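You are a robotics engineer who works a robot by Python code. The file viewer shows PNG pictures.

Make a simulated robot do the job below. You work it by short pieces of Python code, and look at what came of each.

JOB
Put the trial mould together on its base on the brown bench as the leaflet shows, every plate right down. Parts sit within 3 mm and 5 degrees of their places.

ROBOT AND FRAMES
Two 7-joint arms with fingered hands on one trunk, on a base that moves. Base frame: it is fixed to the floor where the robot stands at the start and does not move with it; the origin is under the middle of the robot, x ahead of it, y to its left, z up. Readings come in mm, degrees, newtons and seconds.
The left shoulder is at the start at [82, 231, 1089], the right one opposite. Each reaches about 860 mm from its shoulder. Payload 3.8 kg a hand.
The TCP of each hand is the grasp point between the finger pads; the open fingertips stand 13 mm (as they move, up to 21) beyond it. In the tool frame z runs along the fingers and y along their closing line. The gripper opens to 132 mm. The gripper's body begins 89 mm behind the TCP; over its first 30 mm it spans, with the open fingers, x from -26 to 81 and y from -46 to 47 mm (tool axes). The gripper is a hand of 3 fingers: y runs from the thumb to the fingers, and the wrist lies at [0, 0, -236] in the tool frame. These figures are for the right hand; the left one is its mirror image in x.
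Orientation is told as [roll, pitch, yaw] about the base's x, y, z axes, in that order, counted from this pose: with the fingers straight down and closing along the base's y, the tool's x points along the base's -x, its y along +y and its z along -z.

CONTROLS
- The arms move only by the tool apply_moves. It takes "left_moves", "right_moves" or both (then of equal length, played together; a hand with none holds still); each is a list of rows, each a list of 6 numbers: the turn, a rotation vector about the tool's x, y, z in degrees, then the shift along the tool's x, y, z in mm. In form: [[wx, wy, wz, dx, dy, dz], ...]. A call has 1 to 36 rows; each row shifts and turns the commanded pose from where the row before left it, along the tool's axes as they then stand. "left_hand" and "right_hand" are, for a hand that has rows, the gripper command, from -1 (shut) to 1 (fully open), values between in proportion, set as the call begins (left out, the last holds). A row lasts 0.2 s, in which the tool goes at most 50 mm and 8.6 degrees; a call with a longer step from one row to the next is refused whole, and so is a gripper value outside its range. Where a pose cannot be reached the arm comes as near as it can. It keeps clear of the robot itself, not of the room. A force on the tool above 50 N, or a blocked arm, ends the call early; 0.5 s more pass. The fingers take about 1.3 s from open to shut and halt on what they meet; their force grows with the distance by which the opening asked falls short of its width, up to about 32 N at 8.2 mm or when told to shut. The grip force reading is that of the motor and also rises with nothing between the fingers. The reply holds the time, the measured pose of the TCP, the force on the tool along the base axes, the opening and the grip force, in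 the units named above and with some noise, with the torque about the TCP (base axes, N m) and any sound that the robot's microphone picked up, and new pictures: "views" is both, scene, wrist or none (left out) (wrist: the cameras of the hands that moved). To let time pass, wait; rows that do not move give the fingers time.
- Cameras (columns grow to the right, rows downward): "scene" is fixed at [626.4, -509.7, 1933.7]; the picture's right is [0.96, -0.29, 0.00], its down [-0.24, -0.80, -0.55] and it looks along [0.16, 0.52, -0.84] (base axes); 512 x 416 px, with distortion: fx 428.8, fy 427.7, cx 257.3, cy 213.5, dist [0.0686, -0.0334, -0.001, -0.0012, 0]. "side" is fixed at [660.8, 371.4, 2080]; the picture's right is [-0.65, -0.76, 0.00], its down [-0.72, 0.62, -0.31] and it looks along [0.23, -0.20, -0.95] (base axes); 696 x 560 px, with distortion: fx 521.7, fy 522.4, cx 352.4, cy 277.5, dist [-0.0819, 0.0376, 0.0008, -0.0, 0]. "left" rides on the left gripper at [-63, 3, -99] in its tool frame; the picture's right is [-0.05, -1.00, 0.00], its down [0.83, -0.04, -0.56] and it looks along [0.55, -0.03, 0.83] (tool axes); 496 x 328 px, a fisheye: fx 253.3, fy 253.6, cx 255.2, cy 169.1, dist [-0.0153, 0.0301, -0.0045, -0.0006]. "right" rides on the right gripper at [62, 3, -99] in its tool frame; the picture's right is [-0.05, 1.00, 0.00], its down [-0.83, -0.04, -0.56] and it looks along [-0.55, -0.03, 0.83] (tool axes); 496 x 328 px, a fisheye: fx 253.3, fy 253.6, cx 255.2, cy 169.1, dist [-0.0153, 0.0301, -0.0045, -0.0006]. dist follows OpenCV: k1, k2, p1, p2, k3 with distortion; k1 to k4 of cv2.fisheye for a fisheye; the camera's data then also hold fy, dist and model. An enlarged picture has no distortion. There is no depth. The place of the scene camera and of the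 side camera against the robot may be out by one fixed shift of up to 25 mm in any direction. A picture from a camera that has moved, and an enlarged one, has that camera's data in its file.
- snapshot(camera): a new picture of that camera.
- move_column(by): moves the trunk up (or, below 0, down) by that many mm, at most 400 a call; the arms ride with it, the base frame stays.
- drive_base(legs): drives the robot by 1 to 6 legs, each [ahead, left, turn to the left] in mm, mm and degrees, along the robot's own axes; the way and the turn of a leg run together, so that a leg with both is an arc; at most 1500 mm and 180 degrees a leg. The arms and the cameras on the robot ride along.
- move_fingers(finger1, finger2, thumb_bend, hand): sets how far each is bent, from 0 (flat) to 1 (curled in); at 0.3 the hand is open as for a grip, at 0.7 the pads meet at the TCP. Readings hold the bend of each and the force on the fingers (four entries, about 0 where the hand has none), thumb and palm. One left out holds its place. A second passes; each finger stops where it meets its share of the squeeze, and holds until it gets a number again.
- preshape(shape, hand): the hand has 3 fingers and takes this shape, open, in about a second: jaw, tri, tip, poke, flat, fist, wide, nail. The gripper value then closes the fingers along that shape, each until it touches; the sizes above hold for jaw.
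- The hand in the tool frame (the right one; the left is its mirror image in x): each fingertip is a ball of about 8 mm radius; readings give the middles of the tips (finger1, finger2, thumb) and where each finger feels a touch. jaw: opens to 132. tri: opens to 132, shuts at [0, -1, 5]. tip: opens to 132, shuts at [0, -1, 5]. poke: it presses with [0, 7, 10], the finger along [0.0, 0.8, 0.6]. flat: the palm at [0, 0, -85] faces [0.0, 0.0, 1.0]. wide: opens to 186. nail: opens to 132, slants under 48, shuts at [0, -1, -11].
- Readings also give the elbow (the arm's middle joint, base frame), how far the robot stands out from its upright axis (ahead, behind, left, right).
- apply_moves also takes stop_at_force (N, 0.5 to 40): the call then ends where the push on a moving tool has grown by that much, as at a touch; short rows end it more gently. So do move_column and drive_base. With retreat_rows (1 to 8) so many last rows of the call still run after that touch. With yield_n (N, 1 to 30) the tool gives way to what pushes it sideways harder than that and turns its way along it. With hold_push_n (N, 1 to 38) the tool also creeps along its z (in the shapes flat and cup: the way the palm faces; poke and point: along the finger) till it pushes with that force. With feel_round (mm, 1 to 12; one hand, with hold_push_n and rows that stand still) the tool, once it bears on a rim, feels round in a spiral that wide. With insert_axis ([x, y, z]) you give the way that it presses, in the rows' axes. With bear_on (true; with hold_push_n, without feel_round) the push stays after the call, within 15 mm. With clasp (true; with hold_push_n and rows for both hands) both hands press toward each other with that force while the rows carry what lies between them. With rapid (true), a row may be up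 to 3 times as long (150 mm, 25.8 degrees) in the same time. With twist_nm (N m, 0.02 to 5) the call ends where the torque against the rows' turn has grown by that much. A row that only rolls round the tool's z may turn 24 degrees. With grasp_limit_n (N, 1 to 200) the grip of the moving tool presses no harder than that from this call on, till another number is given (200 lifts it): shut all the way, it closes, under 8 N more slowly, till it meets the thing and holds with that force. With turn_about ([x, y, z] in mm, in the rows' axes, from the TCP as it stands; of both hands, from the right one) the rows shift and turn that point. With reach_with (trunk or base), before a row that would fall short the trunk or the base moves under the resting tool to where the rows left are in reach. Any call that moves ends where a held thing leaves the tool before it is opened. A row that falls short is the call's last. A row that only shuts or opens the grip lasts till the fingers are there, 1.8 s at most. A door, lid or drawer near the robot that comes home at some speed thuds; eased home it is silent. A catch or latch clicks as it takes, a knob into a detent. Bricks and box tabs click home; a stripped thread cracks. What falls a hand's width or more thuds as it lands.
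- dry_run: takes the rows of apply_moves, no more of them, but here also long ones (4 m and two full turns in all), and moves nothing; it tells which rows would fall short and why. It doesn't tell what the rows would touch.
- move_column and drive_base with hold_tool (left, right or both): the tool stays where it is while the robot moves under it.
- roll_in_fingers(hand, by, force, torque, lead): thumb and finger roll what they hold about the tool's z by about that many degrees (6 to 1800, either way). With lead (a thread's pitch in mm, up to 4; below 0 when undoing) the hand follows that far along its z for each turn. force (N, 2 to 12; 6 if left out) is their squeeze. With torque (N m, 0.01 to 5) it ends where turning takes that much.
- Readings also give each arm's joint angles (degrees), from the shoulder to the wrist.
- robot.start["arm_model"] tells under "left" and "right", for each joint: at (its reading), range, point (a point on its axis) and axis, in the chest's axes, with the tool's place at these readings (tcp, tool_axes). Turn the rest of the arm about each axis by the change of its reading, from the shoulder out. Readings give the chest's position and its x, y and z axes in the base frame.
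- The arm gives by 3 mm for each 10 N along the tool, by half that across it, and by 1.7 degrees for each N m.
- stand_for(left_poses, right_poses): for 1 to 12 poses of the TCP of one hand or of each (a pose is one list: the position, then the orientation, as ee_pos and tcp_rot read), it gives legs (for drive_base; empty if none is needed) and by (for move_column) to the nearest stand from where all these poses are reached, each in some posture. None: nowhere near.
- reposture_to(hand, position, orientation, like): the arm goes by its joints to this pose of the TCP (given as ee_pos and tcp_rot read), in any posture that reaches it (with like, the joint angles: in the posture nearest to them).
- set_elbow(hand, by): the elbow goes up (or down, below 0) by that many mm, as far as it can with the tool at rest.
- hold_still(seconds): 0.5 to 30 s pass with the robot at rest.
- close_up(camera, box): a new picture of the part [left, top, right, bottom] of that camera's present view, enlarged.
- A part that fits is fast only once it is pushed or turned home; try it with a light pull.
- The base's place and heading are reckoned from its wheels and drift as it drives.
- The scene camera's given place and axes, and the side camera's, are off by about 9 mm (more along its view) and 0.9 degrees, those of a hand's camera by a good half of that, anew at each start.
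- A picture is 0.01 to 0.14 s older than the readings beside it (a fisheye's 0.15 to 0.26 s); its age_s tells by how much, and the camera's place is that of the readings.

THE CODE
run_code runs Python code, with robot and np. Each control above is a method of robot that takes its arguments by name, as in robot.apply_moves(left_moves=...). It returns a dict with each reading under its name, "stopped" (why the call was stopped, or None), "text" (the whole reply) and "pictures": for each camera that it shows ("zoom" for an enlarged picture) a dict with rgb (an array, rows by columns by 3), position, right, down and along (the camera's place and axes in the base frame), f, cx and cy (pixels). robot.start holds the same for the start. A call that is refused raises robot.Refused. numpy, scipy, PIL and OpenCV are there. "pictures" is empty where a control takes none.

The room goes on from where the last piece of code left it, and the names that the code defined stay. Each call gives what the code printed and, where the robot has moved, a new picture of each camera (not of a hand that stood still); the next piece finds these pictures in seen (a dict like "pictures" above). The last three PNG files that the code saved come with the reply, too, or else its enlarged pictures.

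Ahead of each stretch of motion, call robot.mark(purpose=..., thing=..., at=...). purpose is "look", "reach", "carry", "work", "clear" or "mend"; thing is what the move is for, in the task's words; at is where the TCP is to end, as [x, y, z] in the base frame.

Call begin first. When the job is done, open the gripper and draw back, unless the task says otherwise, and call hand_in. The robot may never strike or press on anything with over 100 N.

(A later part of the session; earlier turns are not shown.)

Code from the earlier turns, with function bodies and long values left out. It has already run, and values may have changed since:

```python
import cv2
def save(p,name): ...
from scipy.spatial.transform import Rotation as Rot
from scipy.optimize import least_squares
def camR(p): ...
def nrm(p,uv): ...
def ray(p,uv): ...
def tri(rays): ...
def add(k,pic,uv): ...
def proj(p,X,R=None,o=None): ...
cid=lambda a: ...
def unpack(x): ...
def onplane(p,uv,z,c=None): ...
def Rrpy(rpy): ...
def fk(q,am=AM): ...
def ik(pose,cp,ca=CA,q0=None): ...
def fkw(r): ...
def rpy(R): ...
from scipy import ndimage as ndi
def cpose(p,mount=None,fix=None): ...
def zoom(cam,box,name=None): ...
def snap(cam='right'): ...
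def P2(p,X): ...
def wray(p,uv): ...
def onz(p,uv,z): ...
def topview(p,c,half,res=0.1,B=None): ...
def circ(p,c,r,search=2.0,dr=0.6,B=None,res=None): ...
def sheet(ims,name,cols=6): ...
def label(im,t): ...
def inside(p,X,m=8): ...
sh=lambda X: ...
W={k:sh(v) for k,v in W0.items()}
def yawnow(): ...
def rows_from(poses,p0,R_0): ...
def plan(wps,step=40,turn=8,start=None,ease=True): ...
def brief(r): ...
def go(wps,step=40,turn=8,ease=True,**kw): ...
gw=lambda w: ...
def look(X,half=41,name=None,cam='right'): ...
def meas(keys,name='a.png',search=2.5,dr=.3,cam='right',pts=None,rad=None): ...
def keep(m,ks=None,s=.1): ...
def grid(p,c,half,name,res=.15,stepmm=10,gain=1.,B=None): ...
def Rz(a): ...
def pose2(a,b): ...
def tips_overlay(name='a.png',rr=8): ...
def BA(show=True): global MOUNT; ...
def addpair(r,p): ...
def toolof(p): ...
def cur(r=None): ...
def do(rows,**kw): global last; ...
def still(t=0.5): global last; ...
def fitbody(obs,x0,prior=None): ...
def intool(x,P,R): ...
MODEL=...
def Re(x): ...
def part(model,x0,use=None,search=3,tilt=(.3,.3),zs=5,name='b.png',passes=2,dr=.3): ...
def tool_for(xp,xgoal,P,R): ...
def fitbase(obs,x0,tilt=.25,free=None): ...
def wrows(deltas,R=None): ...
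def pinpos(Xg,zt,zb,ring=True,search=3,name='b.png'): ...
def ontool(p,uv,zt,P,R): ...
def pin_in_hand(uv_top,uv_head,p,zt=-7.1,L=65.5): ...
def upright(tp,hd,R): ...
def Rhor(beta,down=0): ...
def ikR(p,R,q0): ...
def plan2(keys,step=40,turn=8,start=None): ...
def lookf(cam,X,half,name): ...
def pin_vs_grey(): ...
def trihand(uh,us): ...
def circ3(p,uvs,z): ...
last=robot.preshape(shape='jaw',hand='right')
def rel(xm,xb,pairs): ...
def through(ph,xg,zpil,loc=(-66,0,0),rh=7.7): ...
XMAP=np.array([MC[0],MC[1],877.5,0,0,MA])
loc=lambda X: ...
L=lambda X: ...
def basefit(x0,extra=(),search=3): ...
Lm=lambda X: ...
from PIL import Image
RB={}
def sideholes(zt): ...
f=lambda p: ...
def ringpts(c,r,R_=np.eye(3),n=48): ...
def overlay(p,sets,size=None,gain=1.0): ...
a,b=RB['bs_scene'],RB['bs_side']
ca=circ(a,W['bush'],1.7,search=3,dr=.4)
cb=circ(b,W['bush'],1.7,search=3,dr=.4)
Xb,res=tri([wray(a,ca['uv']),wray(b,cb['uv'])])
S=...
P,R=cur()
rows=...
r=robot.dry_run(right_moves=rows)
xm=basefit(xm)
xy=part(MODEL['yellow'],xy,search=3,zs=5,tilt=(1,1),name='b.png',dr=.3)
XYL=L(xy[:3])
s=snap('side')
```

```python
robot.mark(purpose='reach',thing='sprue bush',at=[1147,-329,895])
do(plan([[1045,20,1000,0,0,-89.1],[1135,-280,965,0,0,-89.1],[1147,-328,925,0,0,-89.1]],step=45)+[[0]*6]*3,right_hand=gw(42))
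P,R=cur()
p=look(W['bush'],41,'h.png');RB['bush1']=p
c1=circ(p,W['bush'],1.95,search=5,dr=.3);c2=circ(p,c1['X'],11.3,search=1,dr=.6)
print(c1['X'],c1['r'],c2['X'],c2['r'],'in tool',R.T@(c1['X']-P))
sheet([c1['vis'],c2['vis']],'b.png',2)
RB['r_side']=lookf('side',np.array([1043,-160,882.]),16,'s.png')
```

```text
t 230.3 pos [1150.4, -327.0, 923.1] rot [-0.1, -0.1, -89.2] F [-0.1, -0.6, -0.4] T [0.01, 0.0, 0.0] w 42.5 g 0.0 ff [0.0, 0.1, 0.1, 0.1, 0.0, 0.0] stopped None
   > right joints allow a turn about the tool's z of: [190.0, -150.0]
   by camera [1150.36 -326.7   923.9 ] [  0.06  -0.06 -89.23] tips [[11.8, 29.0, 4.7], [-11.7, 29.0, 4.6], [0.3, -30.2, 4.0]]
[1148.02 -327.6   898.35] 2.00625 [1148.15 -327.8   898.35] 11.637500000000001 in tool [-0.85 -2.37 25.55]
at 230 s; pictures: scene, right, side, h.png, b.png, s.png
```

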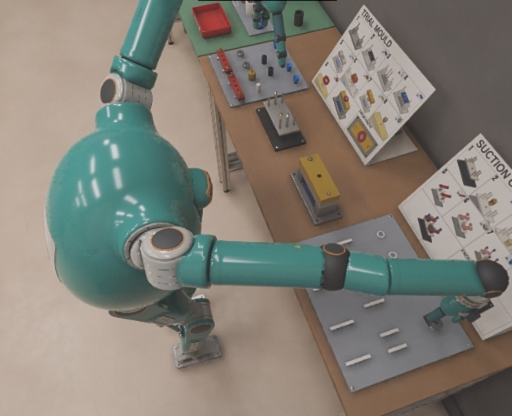

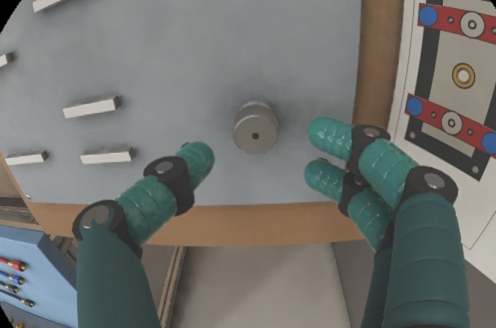

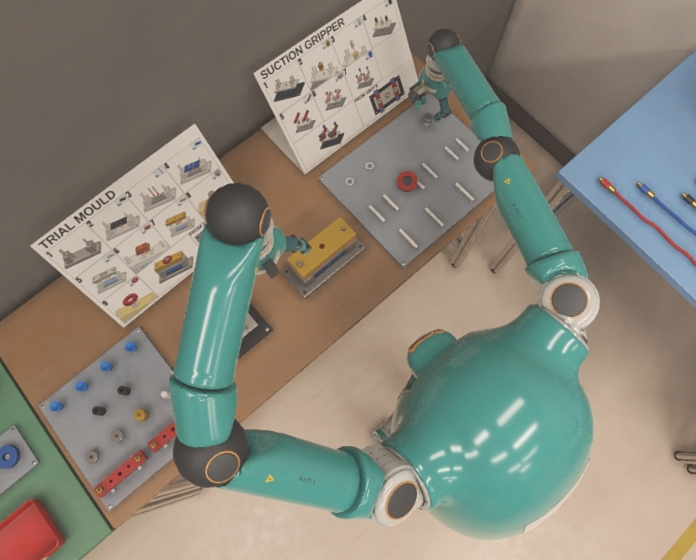

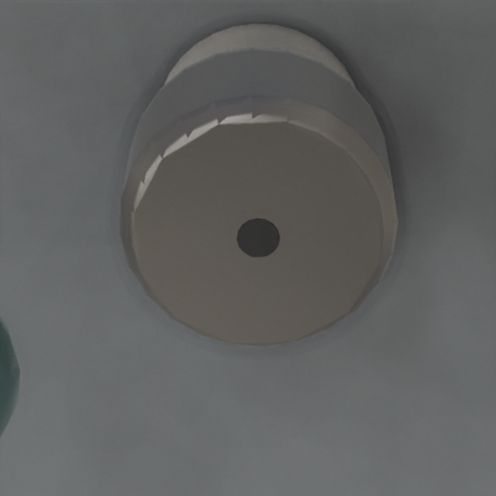

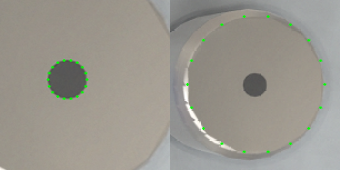

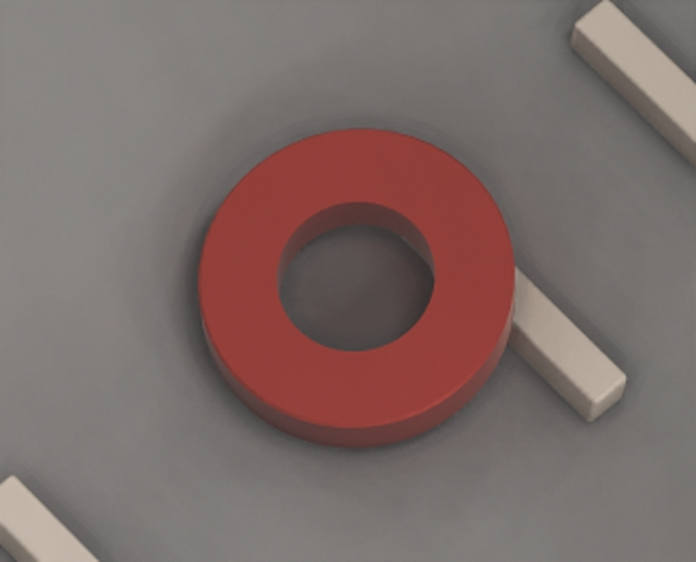

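```python
print(last['right_joint angles'],last['right_elbow'])
lookf('scene',np.array([1020,138,940.]),40,'c.png')
P,R=cur()
p=look(W['bush'],41);c1=circ(p,W['bush'],2.0,search=4,dr=.2);Xb=c1['X']
Rg=Rrpy([0,0,-89.2]);Pg=Xb-Rg@np.array([0,1.5,-3.])
do(plan2([(Pg+[0,0,12],Rg),(Pg,Rg)],step=11,start=(P,R))+[[0]*6]*3,right_hand=gw(31))
P,R=cur()
p=look(Xb,45,'h.png');RB['bush2']=p;c2=circ(p,Xb,2.0,search=4,dr=.2);c3=circ(p,c2['X'],11.4,search=1,dr=.5)
print(c2['X'],c2['r'],c3['r'],'in tool',R.T@(c2['X']-P))
print(tri([wray(RB['bush1'],P2(RB['bush1'],np.array([1148.02,-327.6,898.35]))),wray(p,c2['uv'])]))
lookf('scene',Xb,24,'s.png')
```

```text
[99.4, 48.2, -102.7, 10.0, 120.6, -87.3, -18.3] [877.1, -212.0, 1157.7]
t 231.8 pos [1144.6, -329.1, 894.9] rot [0.0, -0.1, -89.2] F [-0.6, -0.3, -0.6] T [0.02, -0.02, 0.01] w 30.3 g 0.1 ff [0.0, 0.1, 0.1, 0.1, 0.0, 0.0] stopped None
   > right joints allow a turn about the tool's z of: [180.0, -160.0]
   by camera [1144.73 -328.14  896.26] [  0.09  -0.03 -89.12] tips [[12.4, 22.6, 5.3], [-11.8, 23.4, 4.7], [0.4, -24.1, 3.7]]
[1147.71 -327.65  898.35] 2.0125 11.65 in tool [ 0.44  2.99 -2.08]
(array([1147.87, -328.01,  897.67]), [np.float64(0.15002106456752526), np.float64(0.15002106456724204)])
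at 232 s; pictures: scene, right, side, c.png, h.png, s.png
```

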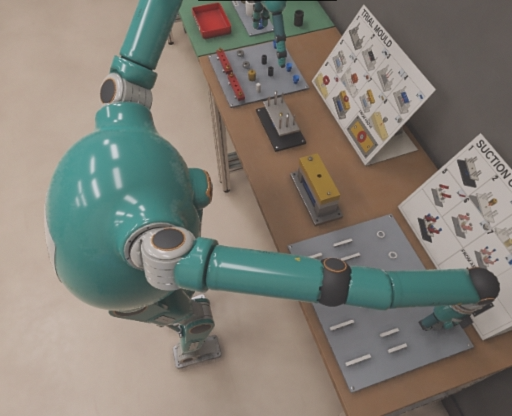

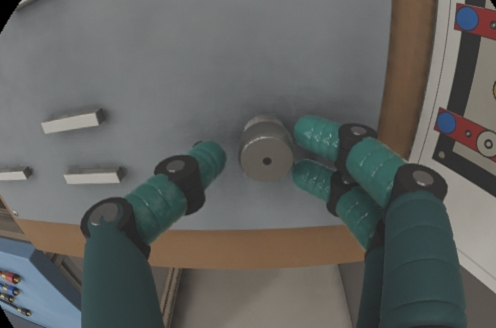

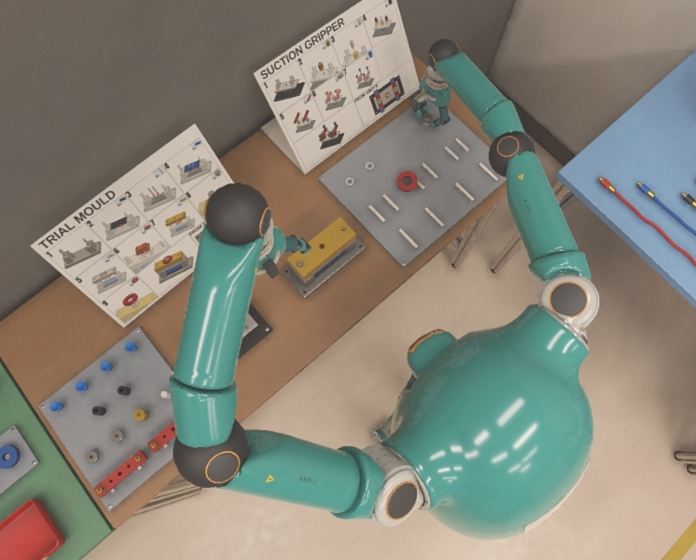

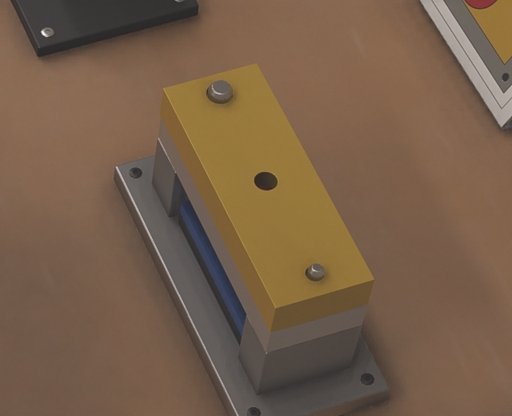

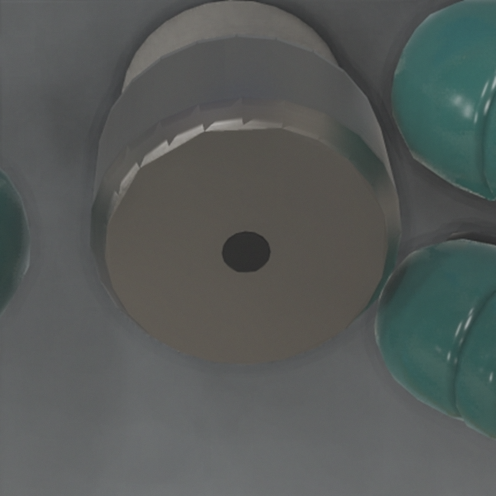

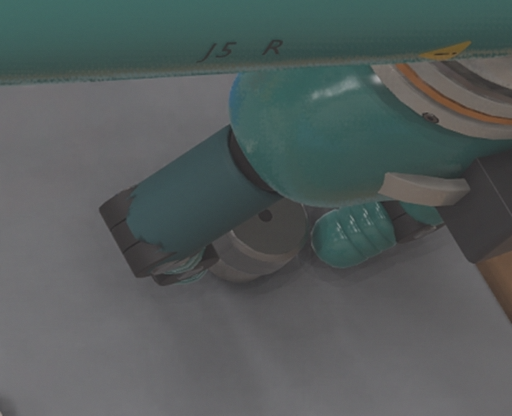

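```python
do([[0,0,0,.2,1.5,1.3],[0]*6,[0]*6,[0]*6],right_hand=-1,grasp_limit_n=7)
P,R=cur()
p=look(Xb,45,'h.png');c2=circ(p,Xb,2.0,search=4,dr=.2);c3=circ(p,c2['X'],11.4,search=1,dr=.5)
print(c2['X'],c2['r'],c3['X'],c3['r'],'in tool',R.T@(c2['X']-P))
print([l for l in last['text'].split('\n') if 'touch' in l])
```

```text
t 233.0 pos [1147.3, -328.8, 893.7] rot [0.0, -0.1, -89.2] F [0.8, 0.0, 0.5] T [0.03, 0.03, -0.02] w 17.5 g 6.7 ff [2.8, 3.2, 0.1, 0.0, 6.1, 0.0] stopped None
   > right joints allow a turn about the tool's z of: [190.0, -160.0]
   by camera [1146.34 -328.4   893.98] [  0.01   0.06 -89.17] tips [[12.3, 16.8, 5.6], [-12.4, 16.5, 5.6], [0.0, -18.1, 4.2]]
[1147.87 -328.32  898.35] 2.0 [1147.89 -328.37  898.35] 11.55625 in tool [ 0.06  1.53 -4.37]
['right_touch: [[7.9, 12.5, 5.4], [-8.0, 11.8, 5.1], [0.4, -11.2, 4.4]]']
at 233 s; pictures: scene, right, side, h.png
```

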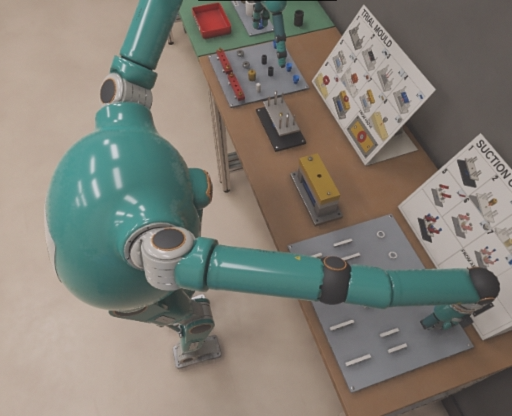

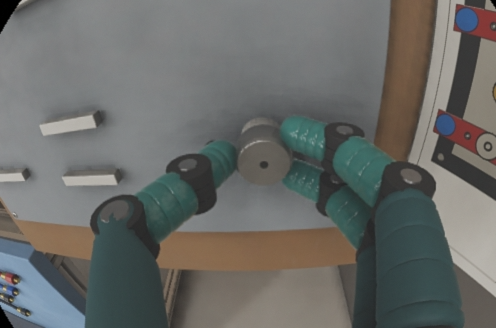

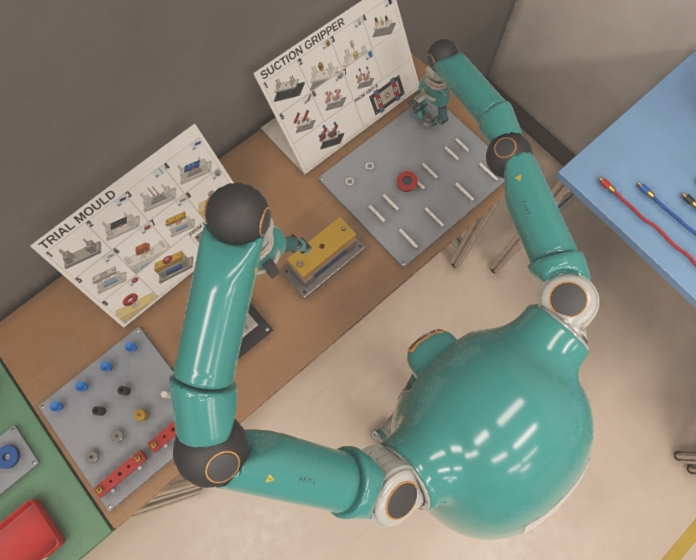

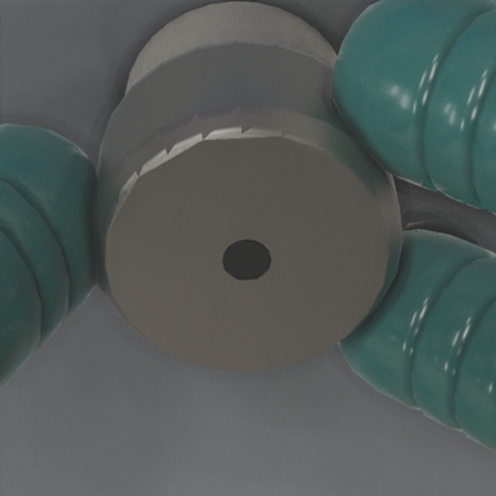

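```python
RB['bush_g']=p;tb=R.T@(c2['X']-P)
robot.mark(purpose='carry',thing='sprue bush',at=[1018,140,977])
do([[0]*6]+wrows([(0,0,3),(0,0,5),(0,0,5),(0,0,5),(0,0,5),(0,0,5),(0,0,5)],R)+[[0]*6]*2,right_hand=-1,grasp_limit_n=10,stop_at_force=8)
P,R=cur();Xb=P+R@tb
p=look(Xb,45,'h.png');c2=circ(p,Xb,2.0,search=4,dr=.2);c3=circ(p,c2['X'],11.4,search=1,dr=.5)
print(c2['X'],c2['r'],c3['X'],c3['r'],'in tool',R.T@(c2['X']-P))
lookf('side',Xb-[0,0,15],16,'s.png');lookf('scene',Xb-[0,0,15],20,'c.png')
```

```text
t 235.2 pos [1145.4, -328.2, 926.8] rot [0.0, -0.1, -89.2] F [-1.7, 1.2, -0.5] T [-0.01, 0.01, 0.0] w 17.3 g 10.0 ff [4.5, 4.4, 0.1, 0.0, 9.0, 0.0] stopped None
   > right joints allow a turn about the tool's z of: [180.0, -160.0]
   by camera [1145.65 -328.59  927.67] [  0.09   0.06 -89.28] tips [[12.3, 16.8, 5.6], [-12.4, 16.5, 5.6], [-0.5, -17.1, 4.4]]
[1147.69 -328.8   932.04] 2.0 [1147.62 -328.45  932.04] 11.775 in tool [-0.23  2.04 -4.37]
at 235 s; pictures: scene, right, side, h.png, s.png, c.png
```

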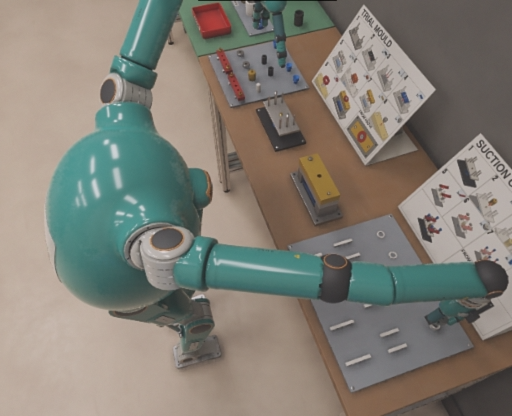

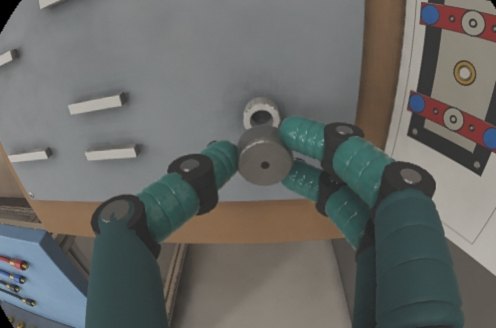

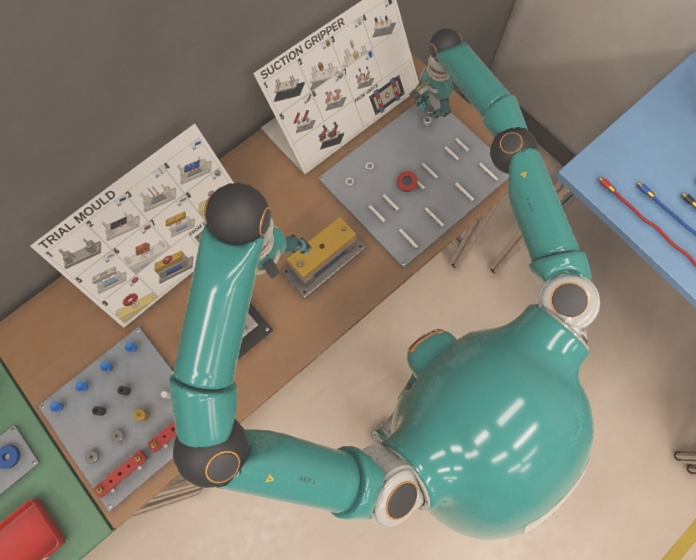

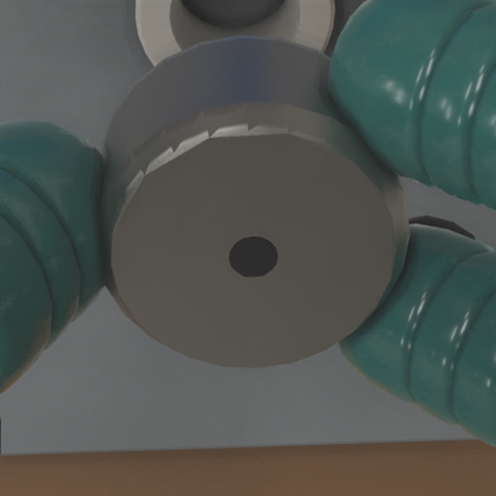

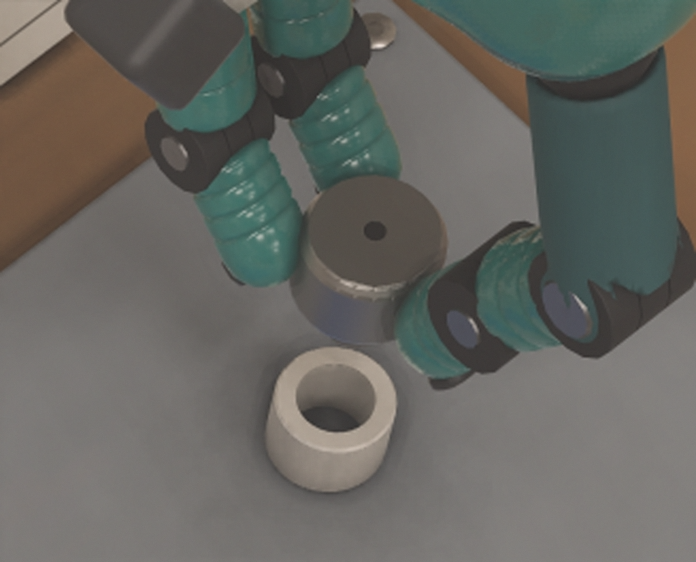

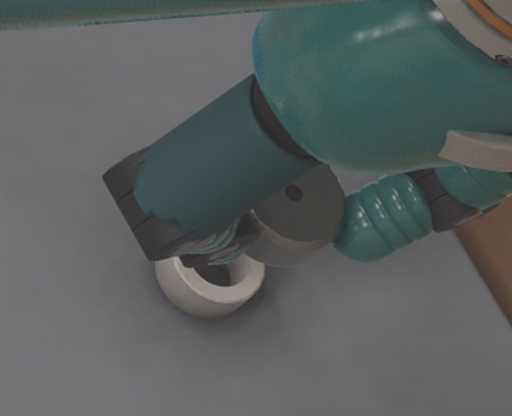

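```python
tb=R.T@(c2['X']-P)
Xg=np.array([1018.6,140.6,1003.])
Rg=Rrpy([0,0,-89.2]);Pg=Xg-Rg@tb;print(Pg)
rows=plan2([(np.array([1135,-290,975.]),Rg),(np.array([1055,10,1018.]),Rg),(Pg+[3,-10,13],Rg),(Pg,Rg)],step=42,start=(P,R))
r=robot.dry_run(right_moves=rows);print(len(rows),r['text'].split('\n')[0])
do(rows+[[0]*6]*3)
print(last['right_joint angles'],last['right_elbow'])
P,R=cur();Xb=P+R@tb
xm=basefit(xm)
p=look(Xb,45,'h.png');c2=circ(p,Xb,2.0,search=3,dr=.2)
print('bush top local',L(c2['X']),'in tool',R.T@(c2['X']-P),xm)
lookf('side',np.array([1020,138,980.]),20,'s.png')
```

```text
[1016.56  140.8   998.63]
14 every row is in reach
t 238.7 pos [1012.8, 139.1, 999.9] rot [0.0, 0.3, -88.7] F [-0.4, -0.4, -0.7] T [0.0, 0.0, 0.01] w 17.3 g 10.3 ff [4.6, 5.6, 0.0, 0.0, 9.7, 0.0] stopped None
   > right joints allow a turn about the tool's z of: [130.0, -240.0]
   by camera [1012.09  139.46 1000.43] [  0.01   0.1  -88.66] tips [[12.2, 16.3, 4.7], [-11.8, 15.9, 4.8], [-0.5, -17.1, 4.4]]
[124.8, 38.0, -96.5, 83.1, 114.9, -77.5, 65.3] [872.3, -121.0, 1286.3]
base [1017.55  140.13  879.91    0.     -0.     91.17] res [0. 0.]
base [1017.56  140.14  879.96    0.     -0.     91.18] res [0. 0.]
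bush top local [ -0.62   3.51 124.84] in tool [-0.05  1.97 -4.37] [1017.56  140.14  879.96    0.     -0.     91.18]
at 239 s; pictures: scene, right, side, b.png, h.png, s.png
```

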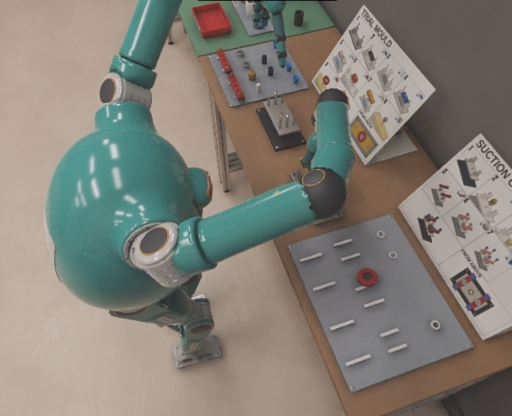

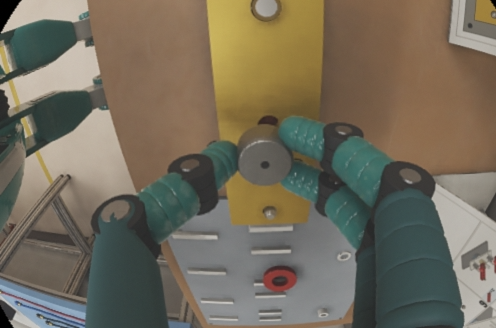

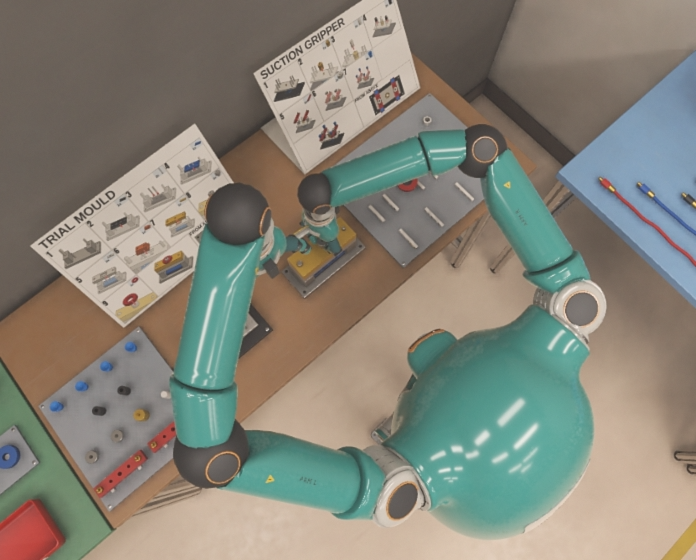

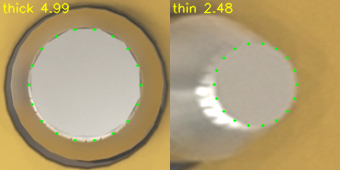

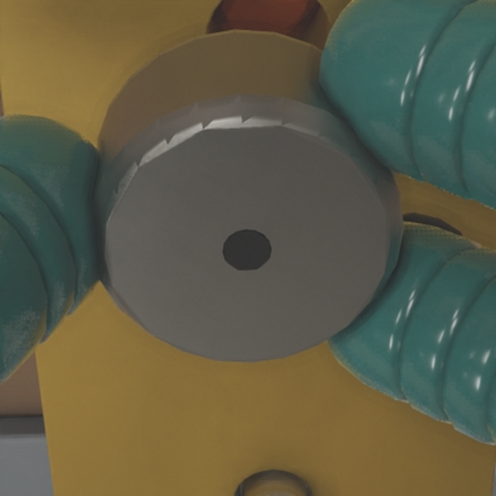

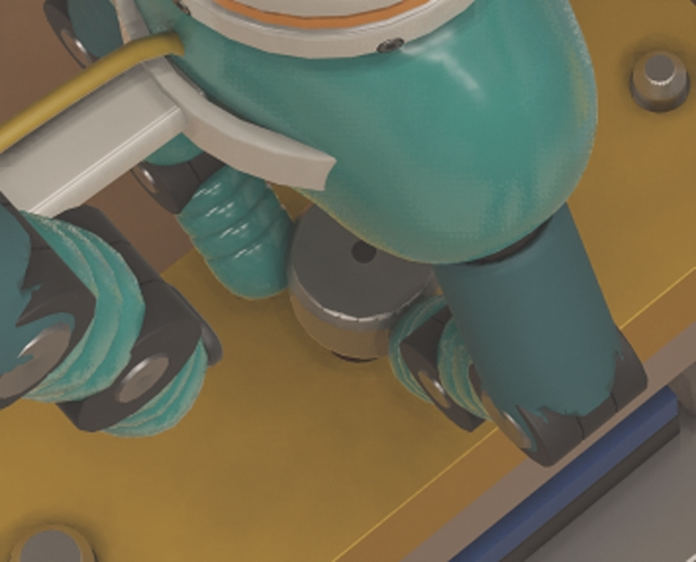

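```python
def side_reg():
    """local offsets of side-camera rays from the pillar tops"""
    off=[]
    for k in ('thick','thin'):
        l,r_=MODEL['base'][k];X=XMAP[:3]+Re(XMAP)@np.array(l,float);q=lookf('side',X,12,None);c=circ(q,X,r_,search=2,dr=.2);off.append(Lm(c['X'])-np.array(l));print(k,off[-1],round(c['r'],2))
    return np.mean(off,0)
so=side_reg()
def toL(ray,x,off=0): return (Re(x).T@(ray[0]-x[:3])-off,Re(x).T@ray[1])
def bushpose(pic,Xb,R0=np.eye(3)):
    c=circ(pic,Xb,2.0,search=2,dr=.1);X=c['X']
    # near-side arcs: lower chamfer edge and head bottom edge
    return c
Xs=XMAP[:3]+Re(XMAP)@(L(c2['X'])+so)
q=lookf('side',Xs,12,None);cs=circ(q,Xs,2.0,search=2,dr=.1)
Xl,res=tri([toL(wray(p,c2['uv']),xm),toL(wray(q,cs['uv']),XMAP,so)]);print('top local',Xl,res)
Xw=xm[:3]+Re(xm)@Xl;print('in tool',R.T@(Xw-P))
Xg0=np.array([1147.87,-328.32,898.35])
S=lambda X:[(ringpts(X,11.6),(0,255,0)),(ringpts(X-[0,0,2],13),(255,255,0)),(ringpts(X-[0,0,15.5],13),(255,0,0))]
sheet([overlay(RB['bush_g'],S(Xg0),None,1.4),overlay(p,S(c2['X']),None,1.2)],'h.png',2)
Xs=XMAP[:3]+Re(XMAP)@(Xl+so)
Image.fromarray(overlay(q,S(Xs),None,1.3)).save('s.png')
```

```text
thick [-0.11 -0.62  0.  ] 4.91
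thin [-0.23 -0.54  0.  ] 2.41
top local [ -0.15   3.61 125.41] [np.float64(0.12082340894217533), np.float64(0.12082340894218058)]
in tool [ 0.43  1.87 -4.94]
at 239 s; pictures: h.png, s.png
```

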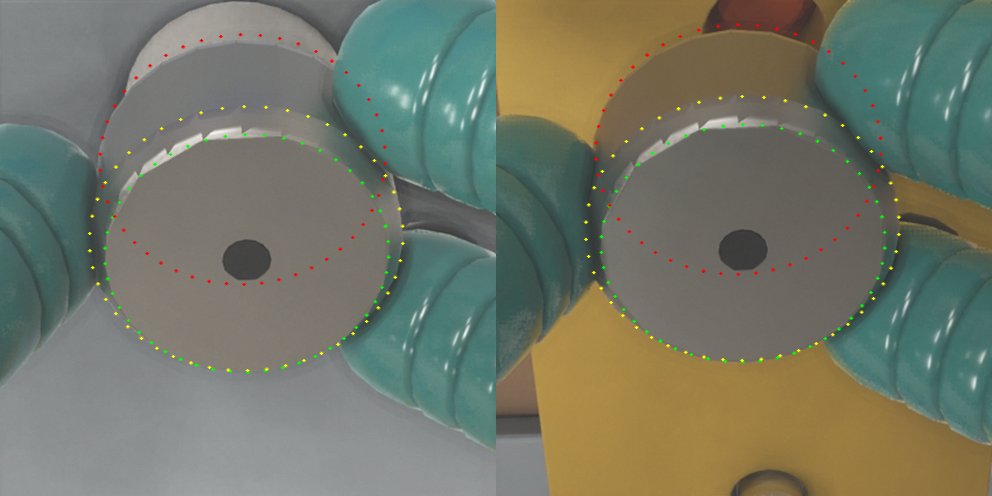

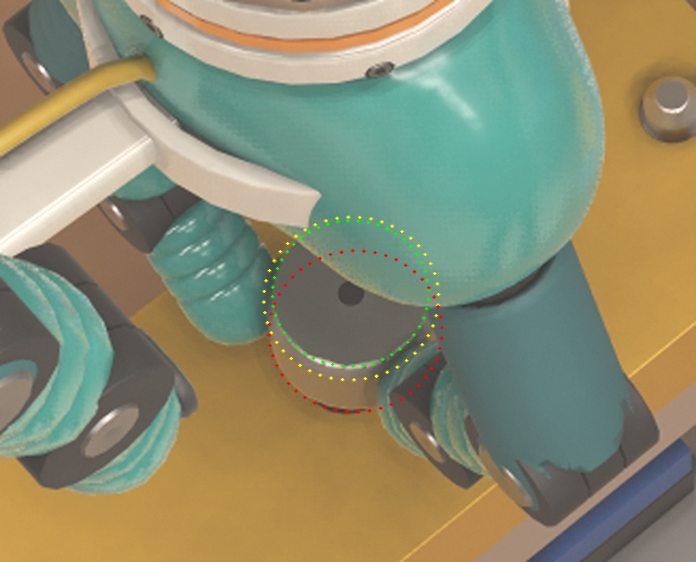

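```python
P,R=cur()
do(wrows([(2,.1,-3),(1.45,.05,-4)],R)+[[0]*6]*3)
def bushloc():
    global xm
    P,R=cur();Xb=P+R@np.array([.2,1.95,-4.65])
    xm=basefit(xm)
    p=look(Xb,45,'h.png');c2=circ(p,Xb,2.0,search=3,dr=.2)
    print('bush top local',L(c2['X']),'in tool',R.T@(c2['X']-P));return L(c2['X'])
bl=bushloc()
```

```text
t 239.8 pos [1017.1, 139.6, 990.9] rot [-0.1, 0.3, -88.7] F [0.6, -0.1, -1.3] T [-0.01, 0.05, 0.01] w 17.3 g 9.4 ff [4.6, 5.7, 0.0, 0.1, 9.7, 0.0] stopped None
   > right joints allow a turn about the tool's z of: [130.0, -240.0]
   by camera [1017.5   140.48  991.83] [  0.17   0.28 -88.71] tips [[12.2, 16.3, 4.7], [-11.8, 15.9, 4.8], [-0.5, -17.1, 4.4]]
base [1019.36  141.14  879.35   -0.     -0.     91.04] res [0. 0.]
base [1019.35  141.13  879.33    0.     -0.     91.03] res [0. 0.]
bush top local [ -0.5   -0.11 117.16] in tool [ 0.13  1.98 -4.65]
at 240 s; pictures: scene, right, side, b.png, h.png
```

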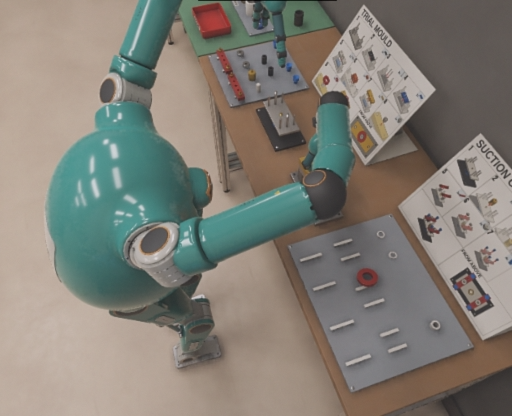

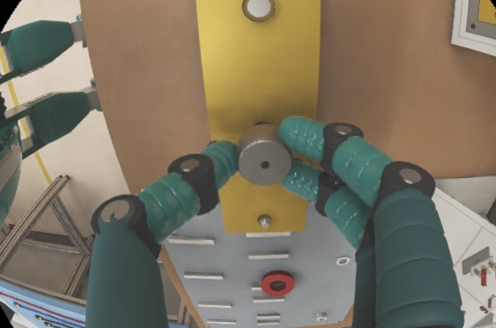

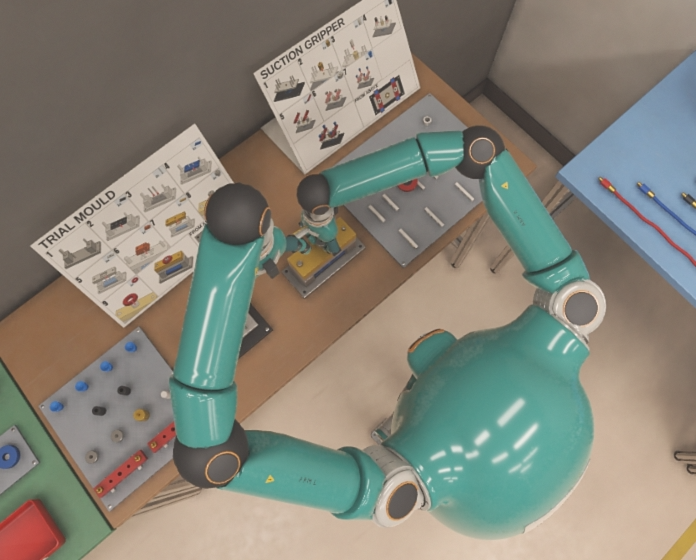

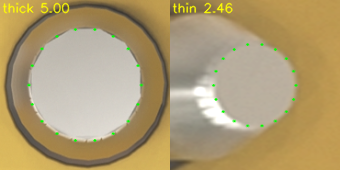

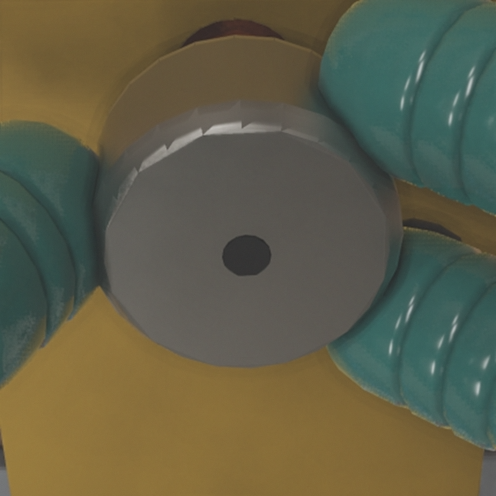

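```python
P,R=cur()
do(wrows([(-.15,.35,-1.5),(0,0,-2),(0,0,-2),(0,0,-2.5),(0,0,-3),(0,0,-2.5),(0,0,-2),(0,0,-1.5)],R)+[[0]*6]*2,stop_at_force=3)
bl=bushloc()
lookf('side',np.array([1020,138,975.]),14,'s.png')
print([l for l in last['text'].split('\n') if 'touch' in l])
```

```text
t 242.1 pos [1018.5, 139.5, 976.1] rot [-0.1, 0.3, -88.7] F [-0.5, -0.7, 0.7] T [-0.01, 0.01, 0.02] w 17.4 g 9.5 ff [4.4, 6.1, 0.1, 0.0, 11.1, 0.0] stopped stopped in row 9 (right hand): the force on the tool changed by as much as was asked; the commanded pose now lies on the row's line, as far along as the tool got
   > right joints allow a turn about the tool's z of: [130.0, -240.0]
   > stopped in row 9 (right hand): the force on the tool changed by as much as was asked; the commanded pose now lies on the row's line, as far along as the tool got
   by camera [1018.92  140.12  976.96] [  0.13   0.25 -88.71] tips [[12.2, 16.3, 4.7], [-11.8, 15.9, 4.8], [-0.5, -17.1, 4.4]]
base [1020.17  139.38  879.59   -0.      0.     91.06] res [0. 0.]
base [1020.16  139.39  879.6    -0.     -0.     91.05] res [0. 0.]
bush top local [  0.82  -0.71 102.02] in tool [ 0.08  1.95 -4.65]
['right_touch: [[8.4, 11.8, 6.0], [-9.2, 11.7, 5.5], [-0.8, -12.0, 5.4]]']
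at 242 s; pictures: scene, right, side, b.png, h.png, s.png
```

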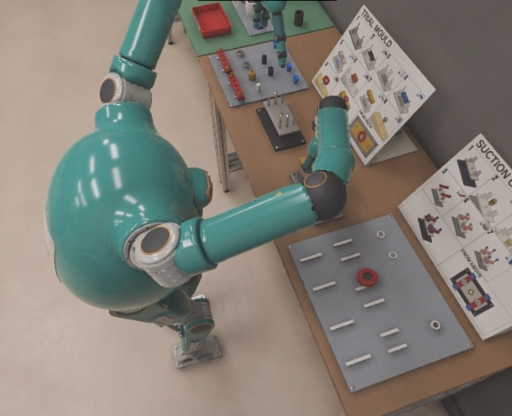

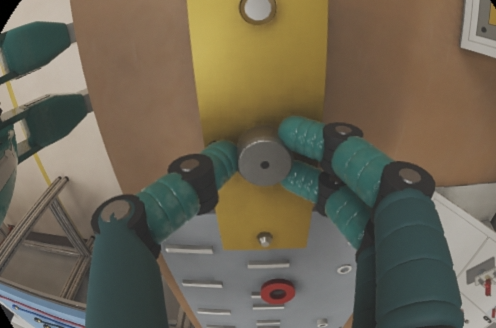

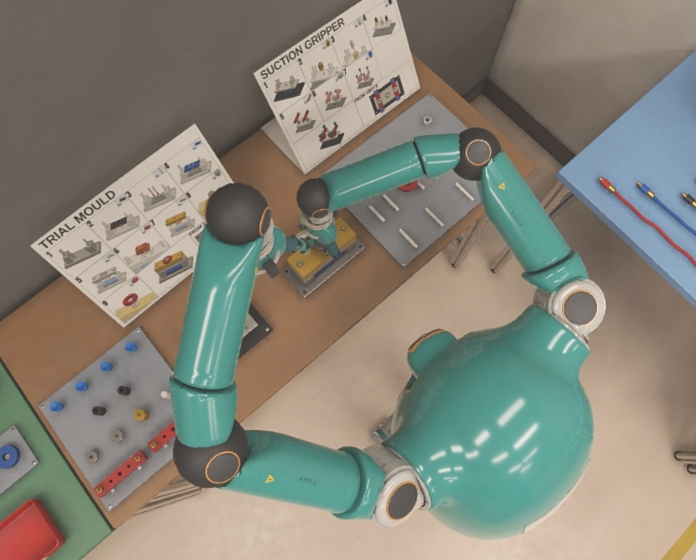

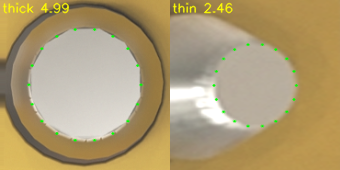

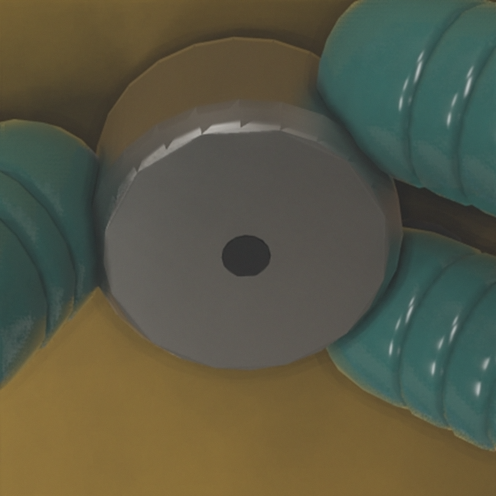

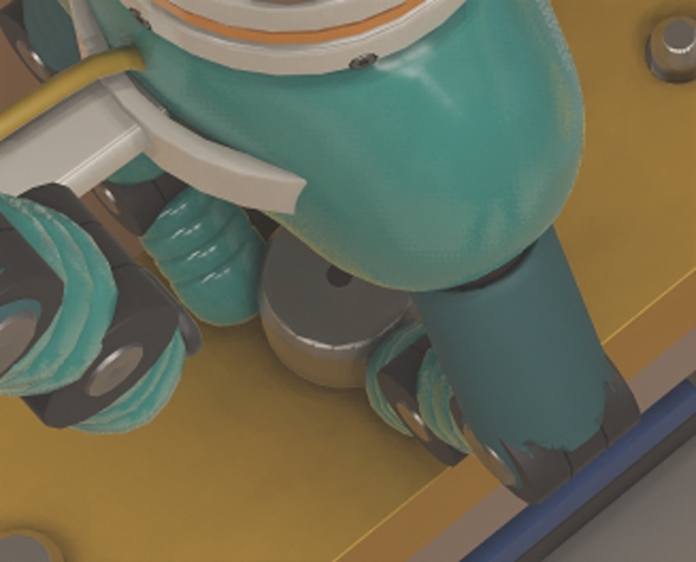

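```python
def nR(a,b): return Rot.from_euler('xy',[a,b],degrees=True).as_matrix()
def edgepts(p,X,Nrm,srch):
    """move projected points X to the strongest edge along the picture normal"""
    im=ndi.gaussian_filter(np.asarray(p['rgb']).astype('float32'),(1.2,1.2,0))
    U=P2(p,X);T=np.roll(U,-1,0)-np.roll(U,1,0);N=np.c_[T[:,1],-T[:,0]];N/=np.linalg.norm(N,axis=1)[:,None]
    s=np.arange(-srch,srch+.01,.25);G=U[:,None,:]+s[None,:,None]*N[:,None,:]
    v=cv2.remap(im,G[...,0].astype('float32'),G[...,1].astype('float32'),cv2.INTER_LINEAR,borderMode=cv2.BORDER_REPLICATE)
    g=np.linalg.norm(np.gradient(v,axis=1),axis=2);i=g.argmax(1)
    return G[np.arange(len(U)),i],N,g.max(1)
def ringfit(pics,x0,srchs=(14,8,4,3),fixr=None,prior=None):
    x=np.array(x0,float) # cx cy cz roll pitch ro ri
    for sr in srchs:
        ob=[]
        for p in pics:
            for j in (5,6):
                E,N,g=edgepts(p,ringpts(x[:3],x[j],nR(x[3],x[4]),60),None,sr);ob.append((p,j,E,N,g>.15))
        def f(y):
            o=[((P2(p,ringpts(y[:3],y[j],nR(y[3],y[4]),60))-E)*N).sum(1)*w for p,j,E,N,w in ob]
            if fixr: o.append((y[5:7]-np.array(fixr))*300)
            if prior is not None: o.append((y[:5]-np.array(x0[:5]))/np.array(prior))
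            return np.concatenate(o)
        r=least_squares(f,x,loss='cauchy',f_scale=max(.6,sr/5));x=r.x
    print('ring',x,'med res',np.median(np.abs(r.fun)));return x
def ringsets(x,h=12): 
    R_=nR(x[3],x[4]);return [(ringpts(x[:3],x[5],R_),(0,255,0)),(ringpts(x[:3],x[6],R_),(0,255,0)),(ringpts(x[:3]-h*R_[:,2],x[5],R_),(255,255,0)),(ringpts(x[:3]-h*R_[:,2],x[6],R_),(0,255,255))]
X0,res=tri([wray(RB['r_scene'],np.array([273,210.])),wray(RB['r_side'],np.array([357,277.]))]);print(X0,res)
xr=ringfit([RB['r_scene'],RB['r_side']],np.r_[X0,-12,0,27,13.5])
sheet([overlay(RB['r_scene'],ringsets(xr),(696,560)),overlay(RB['r_side'],ringsets(xr),(696,560))],'s.png',2)
Image.fromarray(overlay(RB['ring2'],ringsets(xr))).save('h.png')
```

```text
[1044.   -160.44  886.93] [np.float64(0.29375721436856045), np.float64(0.2937572143683976)]
ring [1044.08 -160.39  886.57  -10.85   -0.14   26.91   13.44] med res 0.41013468588153534
at 242 s; pictures: s.png, h.png
```

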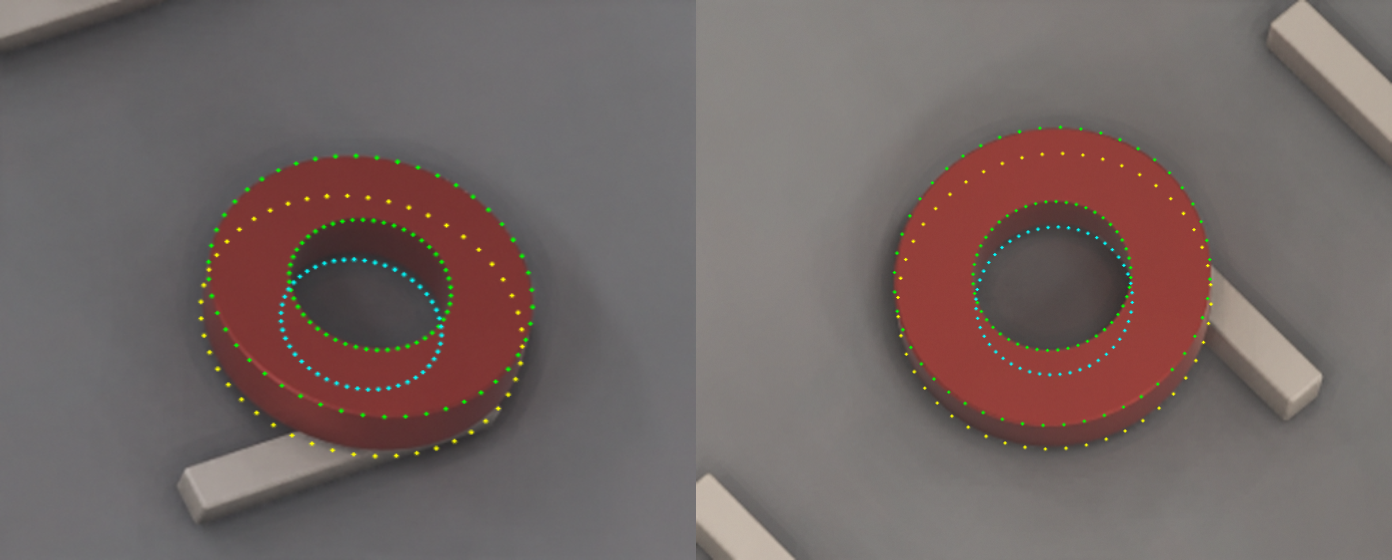

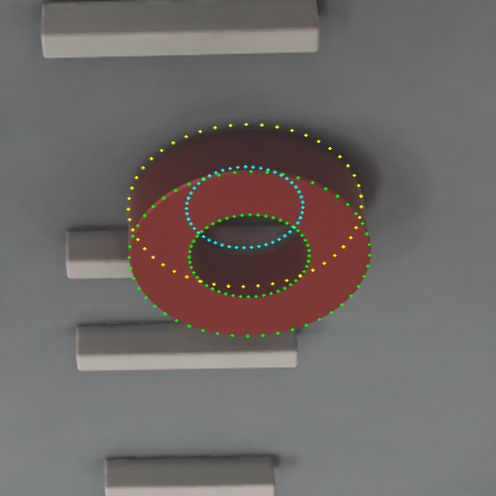

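```python
P,R=cur()
robot.mark(purpose='clear',thing='sprue bush',at=[1018,140,1008])
do([[0]*6]+wrows([(0,0,.5),(0,0,1),(0,0,4),(0,0,10),(0,0,17)],R)+[[0]*6]*3,right_hand=gw(62),grasp_limit_n=200)
P,R=cur()
xm=basefit(xm)
Xb=xm[:3]+Re(xm)@np.array([.3,0,100.2]);p=look(Xb,45,'h.png');c2=circ(p,Xb,2.0,search=3,dr=.2)
Xs=XMAP[:3]+Re(XMAP)@(L(c2['X'])+so)
q=lookf('side',Xs,12,'s.png');cs=circ(q,Xs,2.0,search=2,dr=.1)
BL,res=tri([toL(wray(p,c2['uv']),xm),toL(wray(q,cs['uv']),XMAP,so)]);print('top local',BL,res,L(c2['X']))
xy=part(MODEL['yellow'],np.r_[xm[:3]+Re(xm)@XYL,0,0,xm[5]],use=('big','small'),search=2,zs=1,name=None);print(L(xy[:3]))
```

```text
t 245.0 pos [1017.1, 141.3, 1009.0] rot [0.0, 0.3, -88.7] F [0.1, 0.1, 0.1] T [0.0, 0.01, 0.01] w 62.0 g 0.1 ff [0.0, 0.1, 0.0, 0.0, 0.1, 0.0] stopped None
   > right joints allow a turn about the tool's z of: [130.0, -240.0]
   by camera [1017.25  141.68 1009.19] [  0.16   0.23 -88.74] tips [[12.3, 38.9, 3.8], [-11.8, 40.2, 5.6], [-0.7, -39.9, 3.8]]
base [1018.36  141.14  879.     -0.     -0.     91.04] res [0. 0.]
base [1018.35  141.14  879.04   -0.     -0.     91.04] res [0. 0.]
top local [  0.91  -0.49 100.16] [np.float64(0.006746685991963718), np.float64(0.0067466859919751284)] [  0.92  -0.49 100.2 ]
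part [1018.36  141.46  965.03    0.      0.02   90.92] res [0. 0.]
[ 0.31 -0.01 85.98]
at 245 s; pictures: scene, right, side, b.png, h.png, s.png
```

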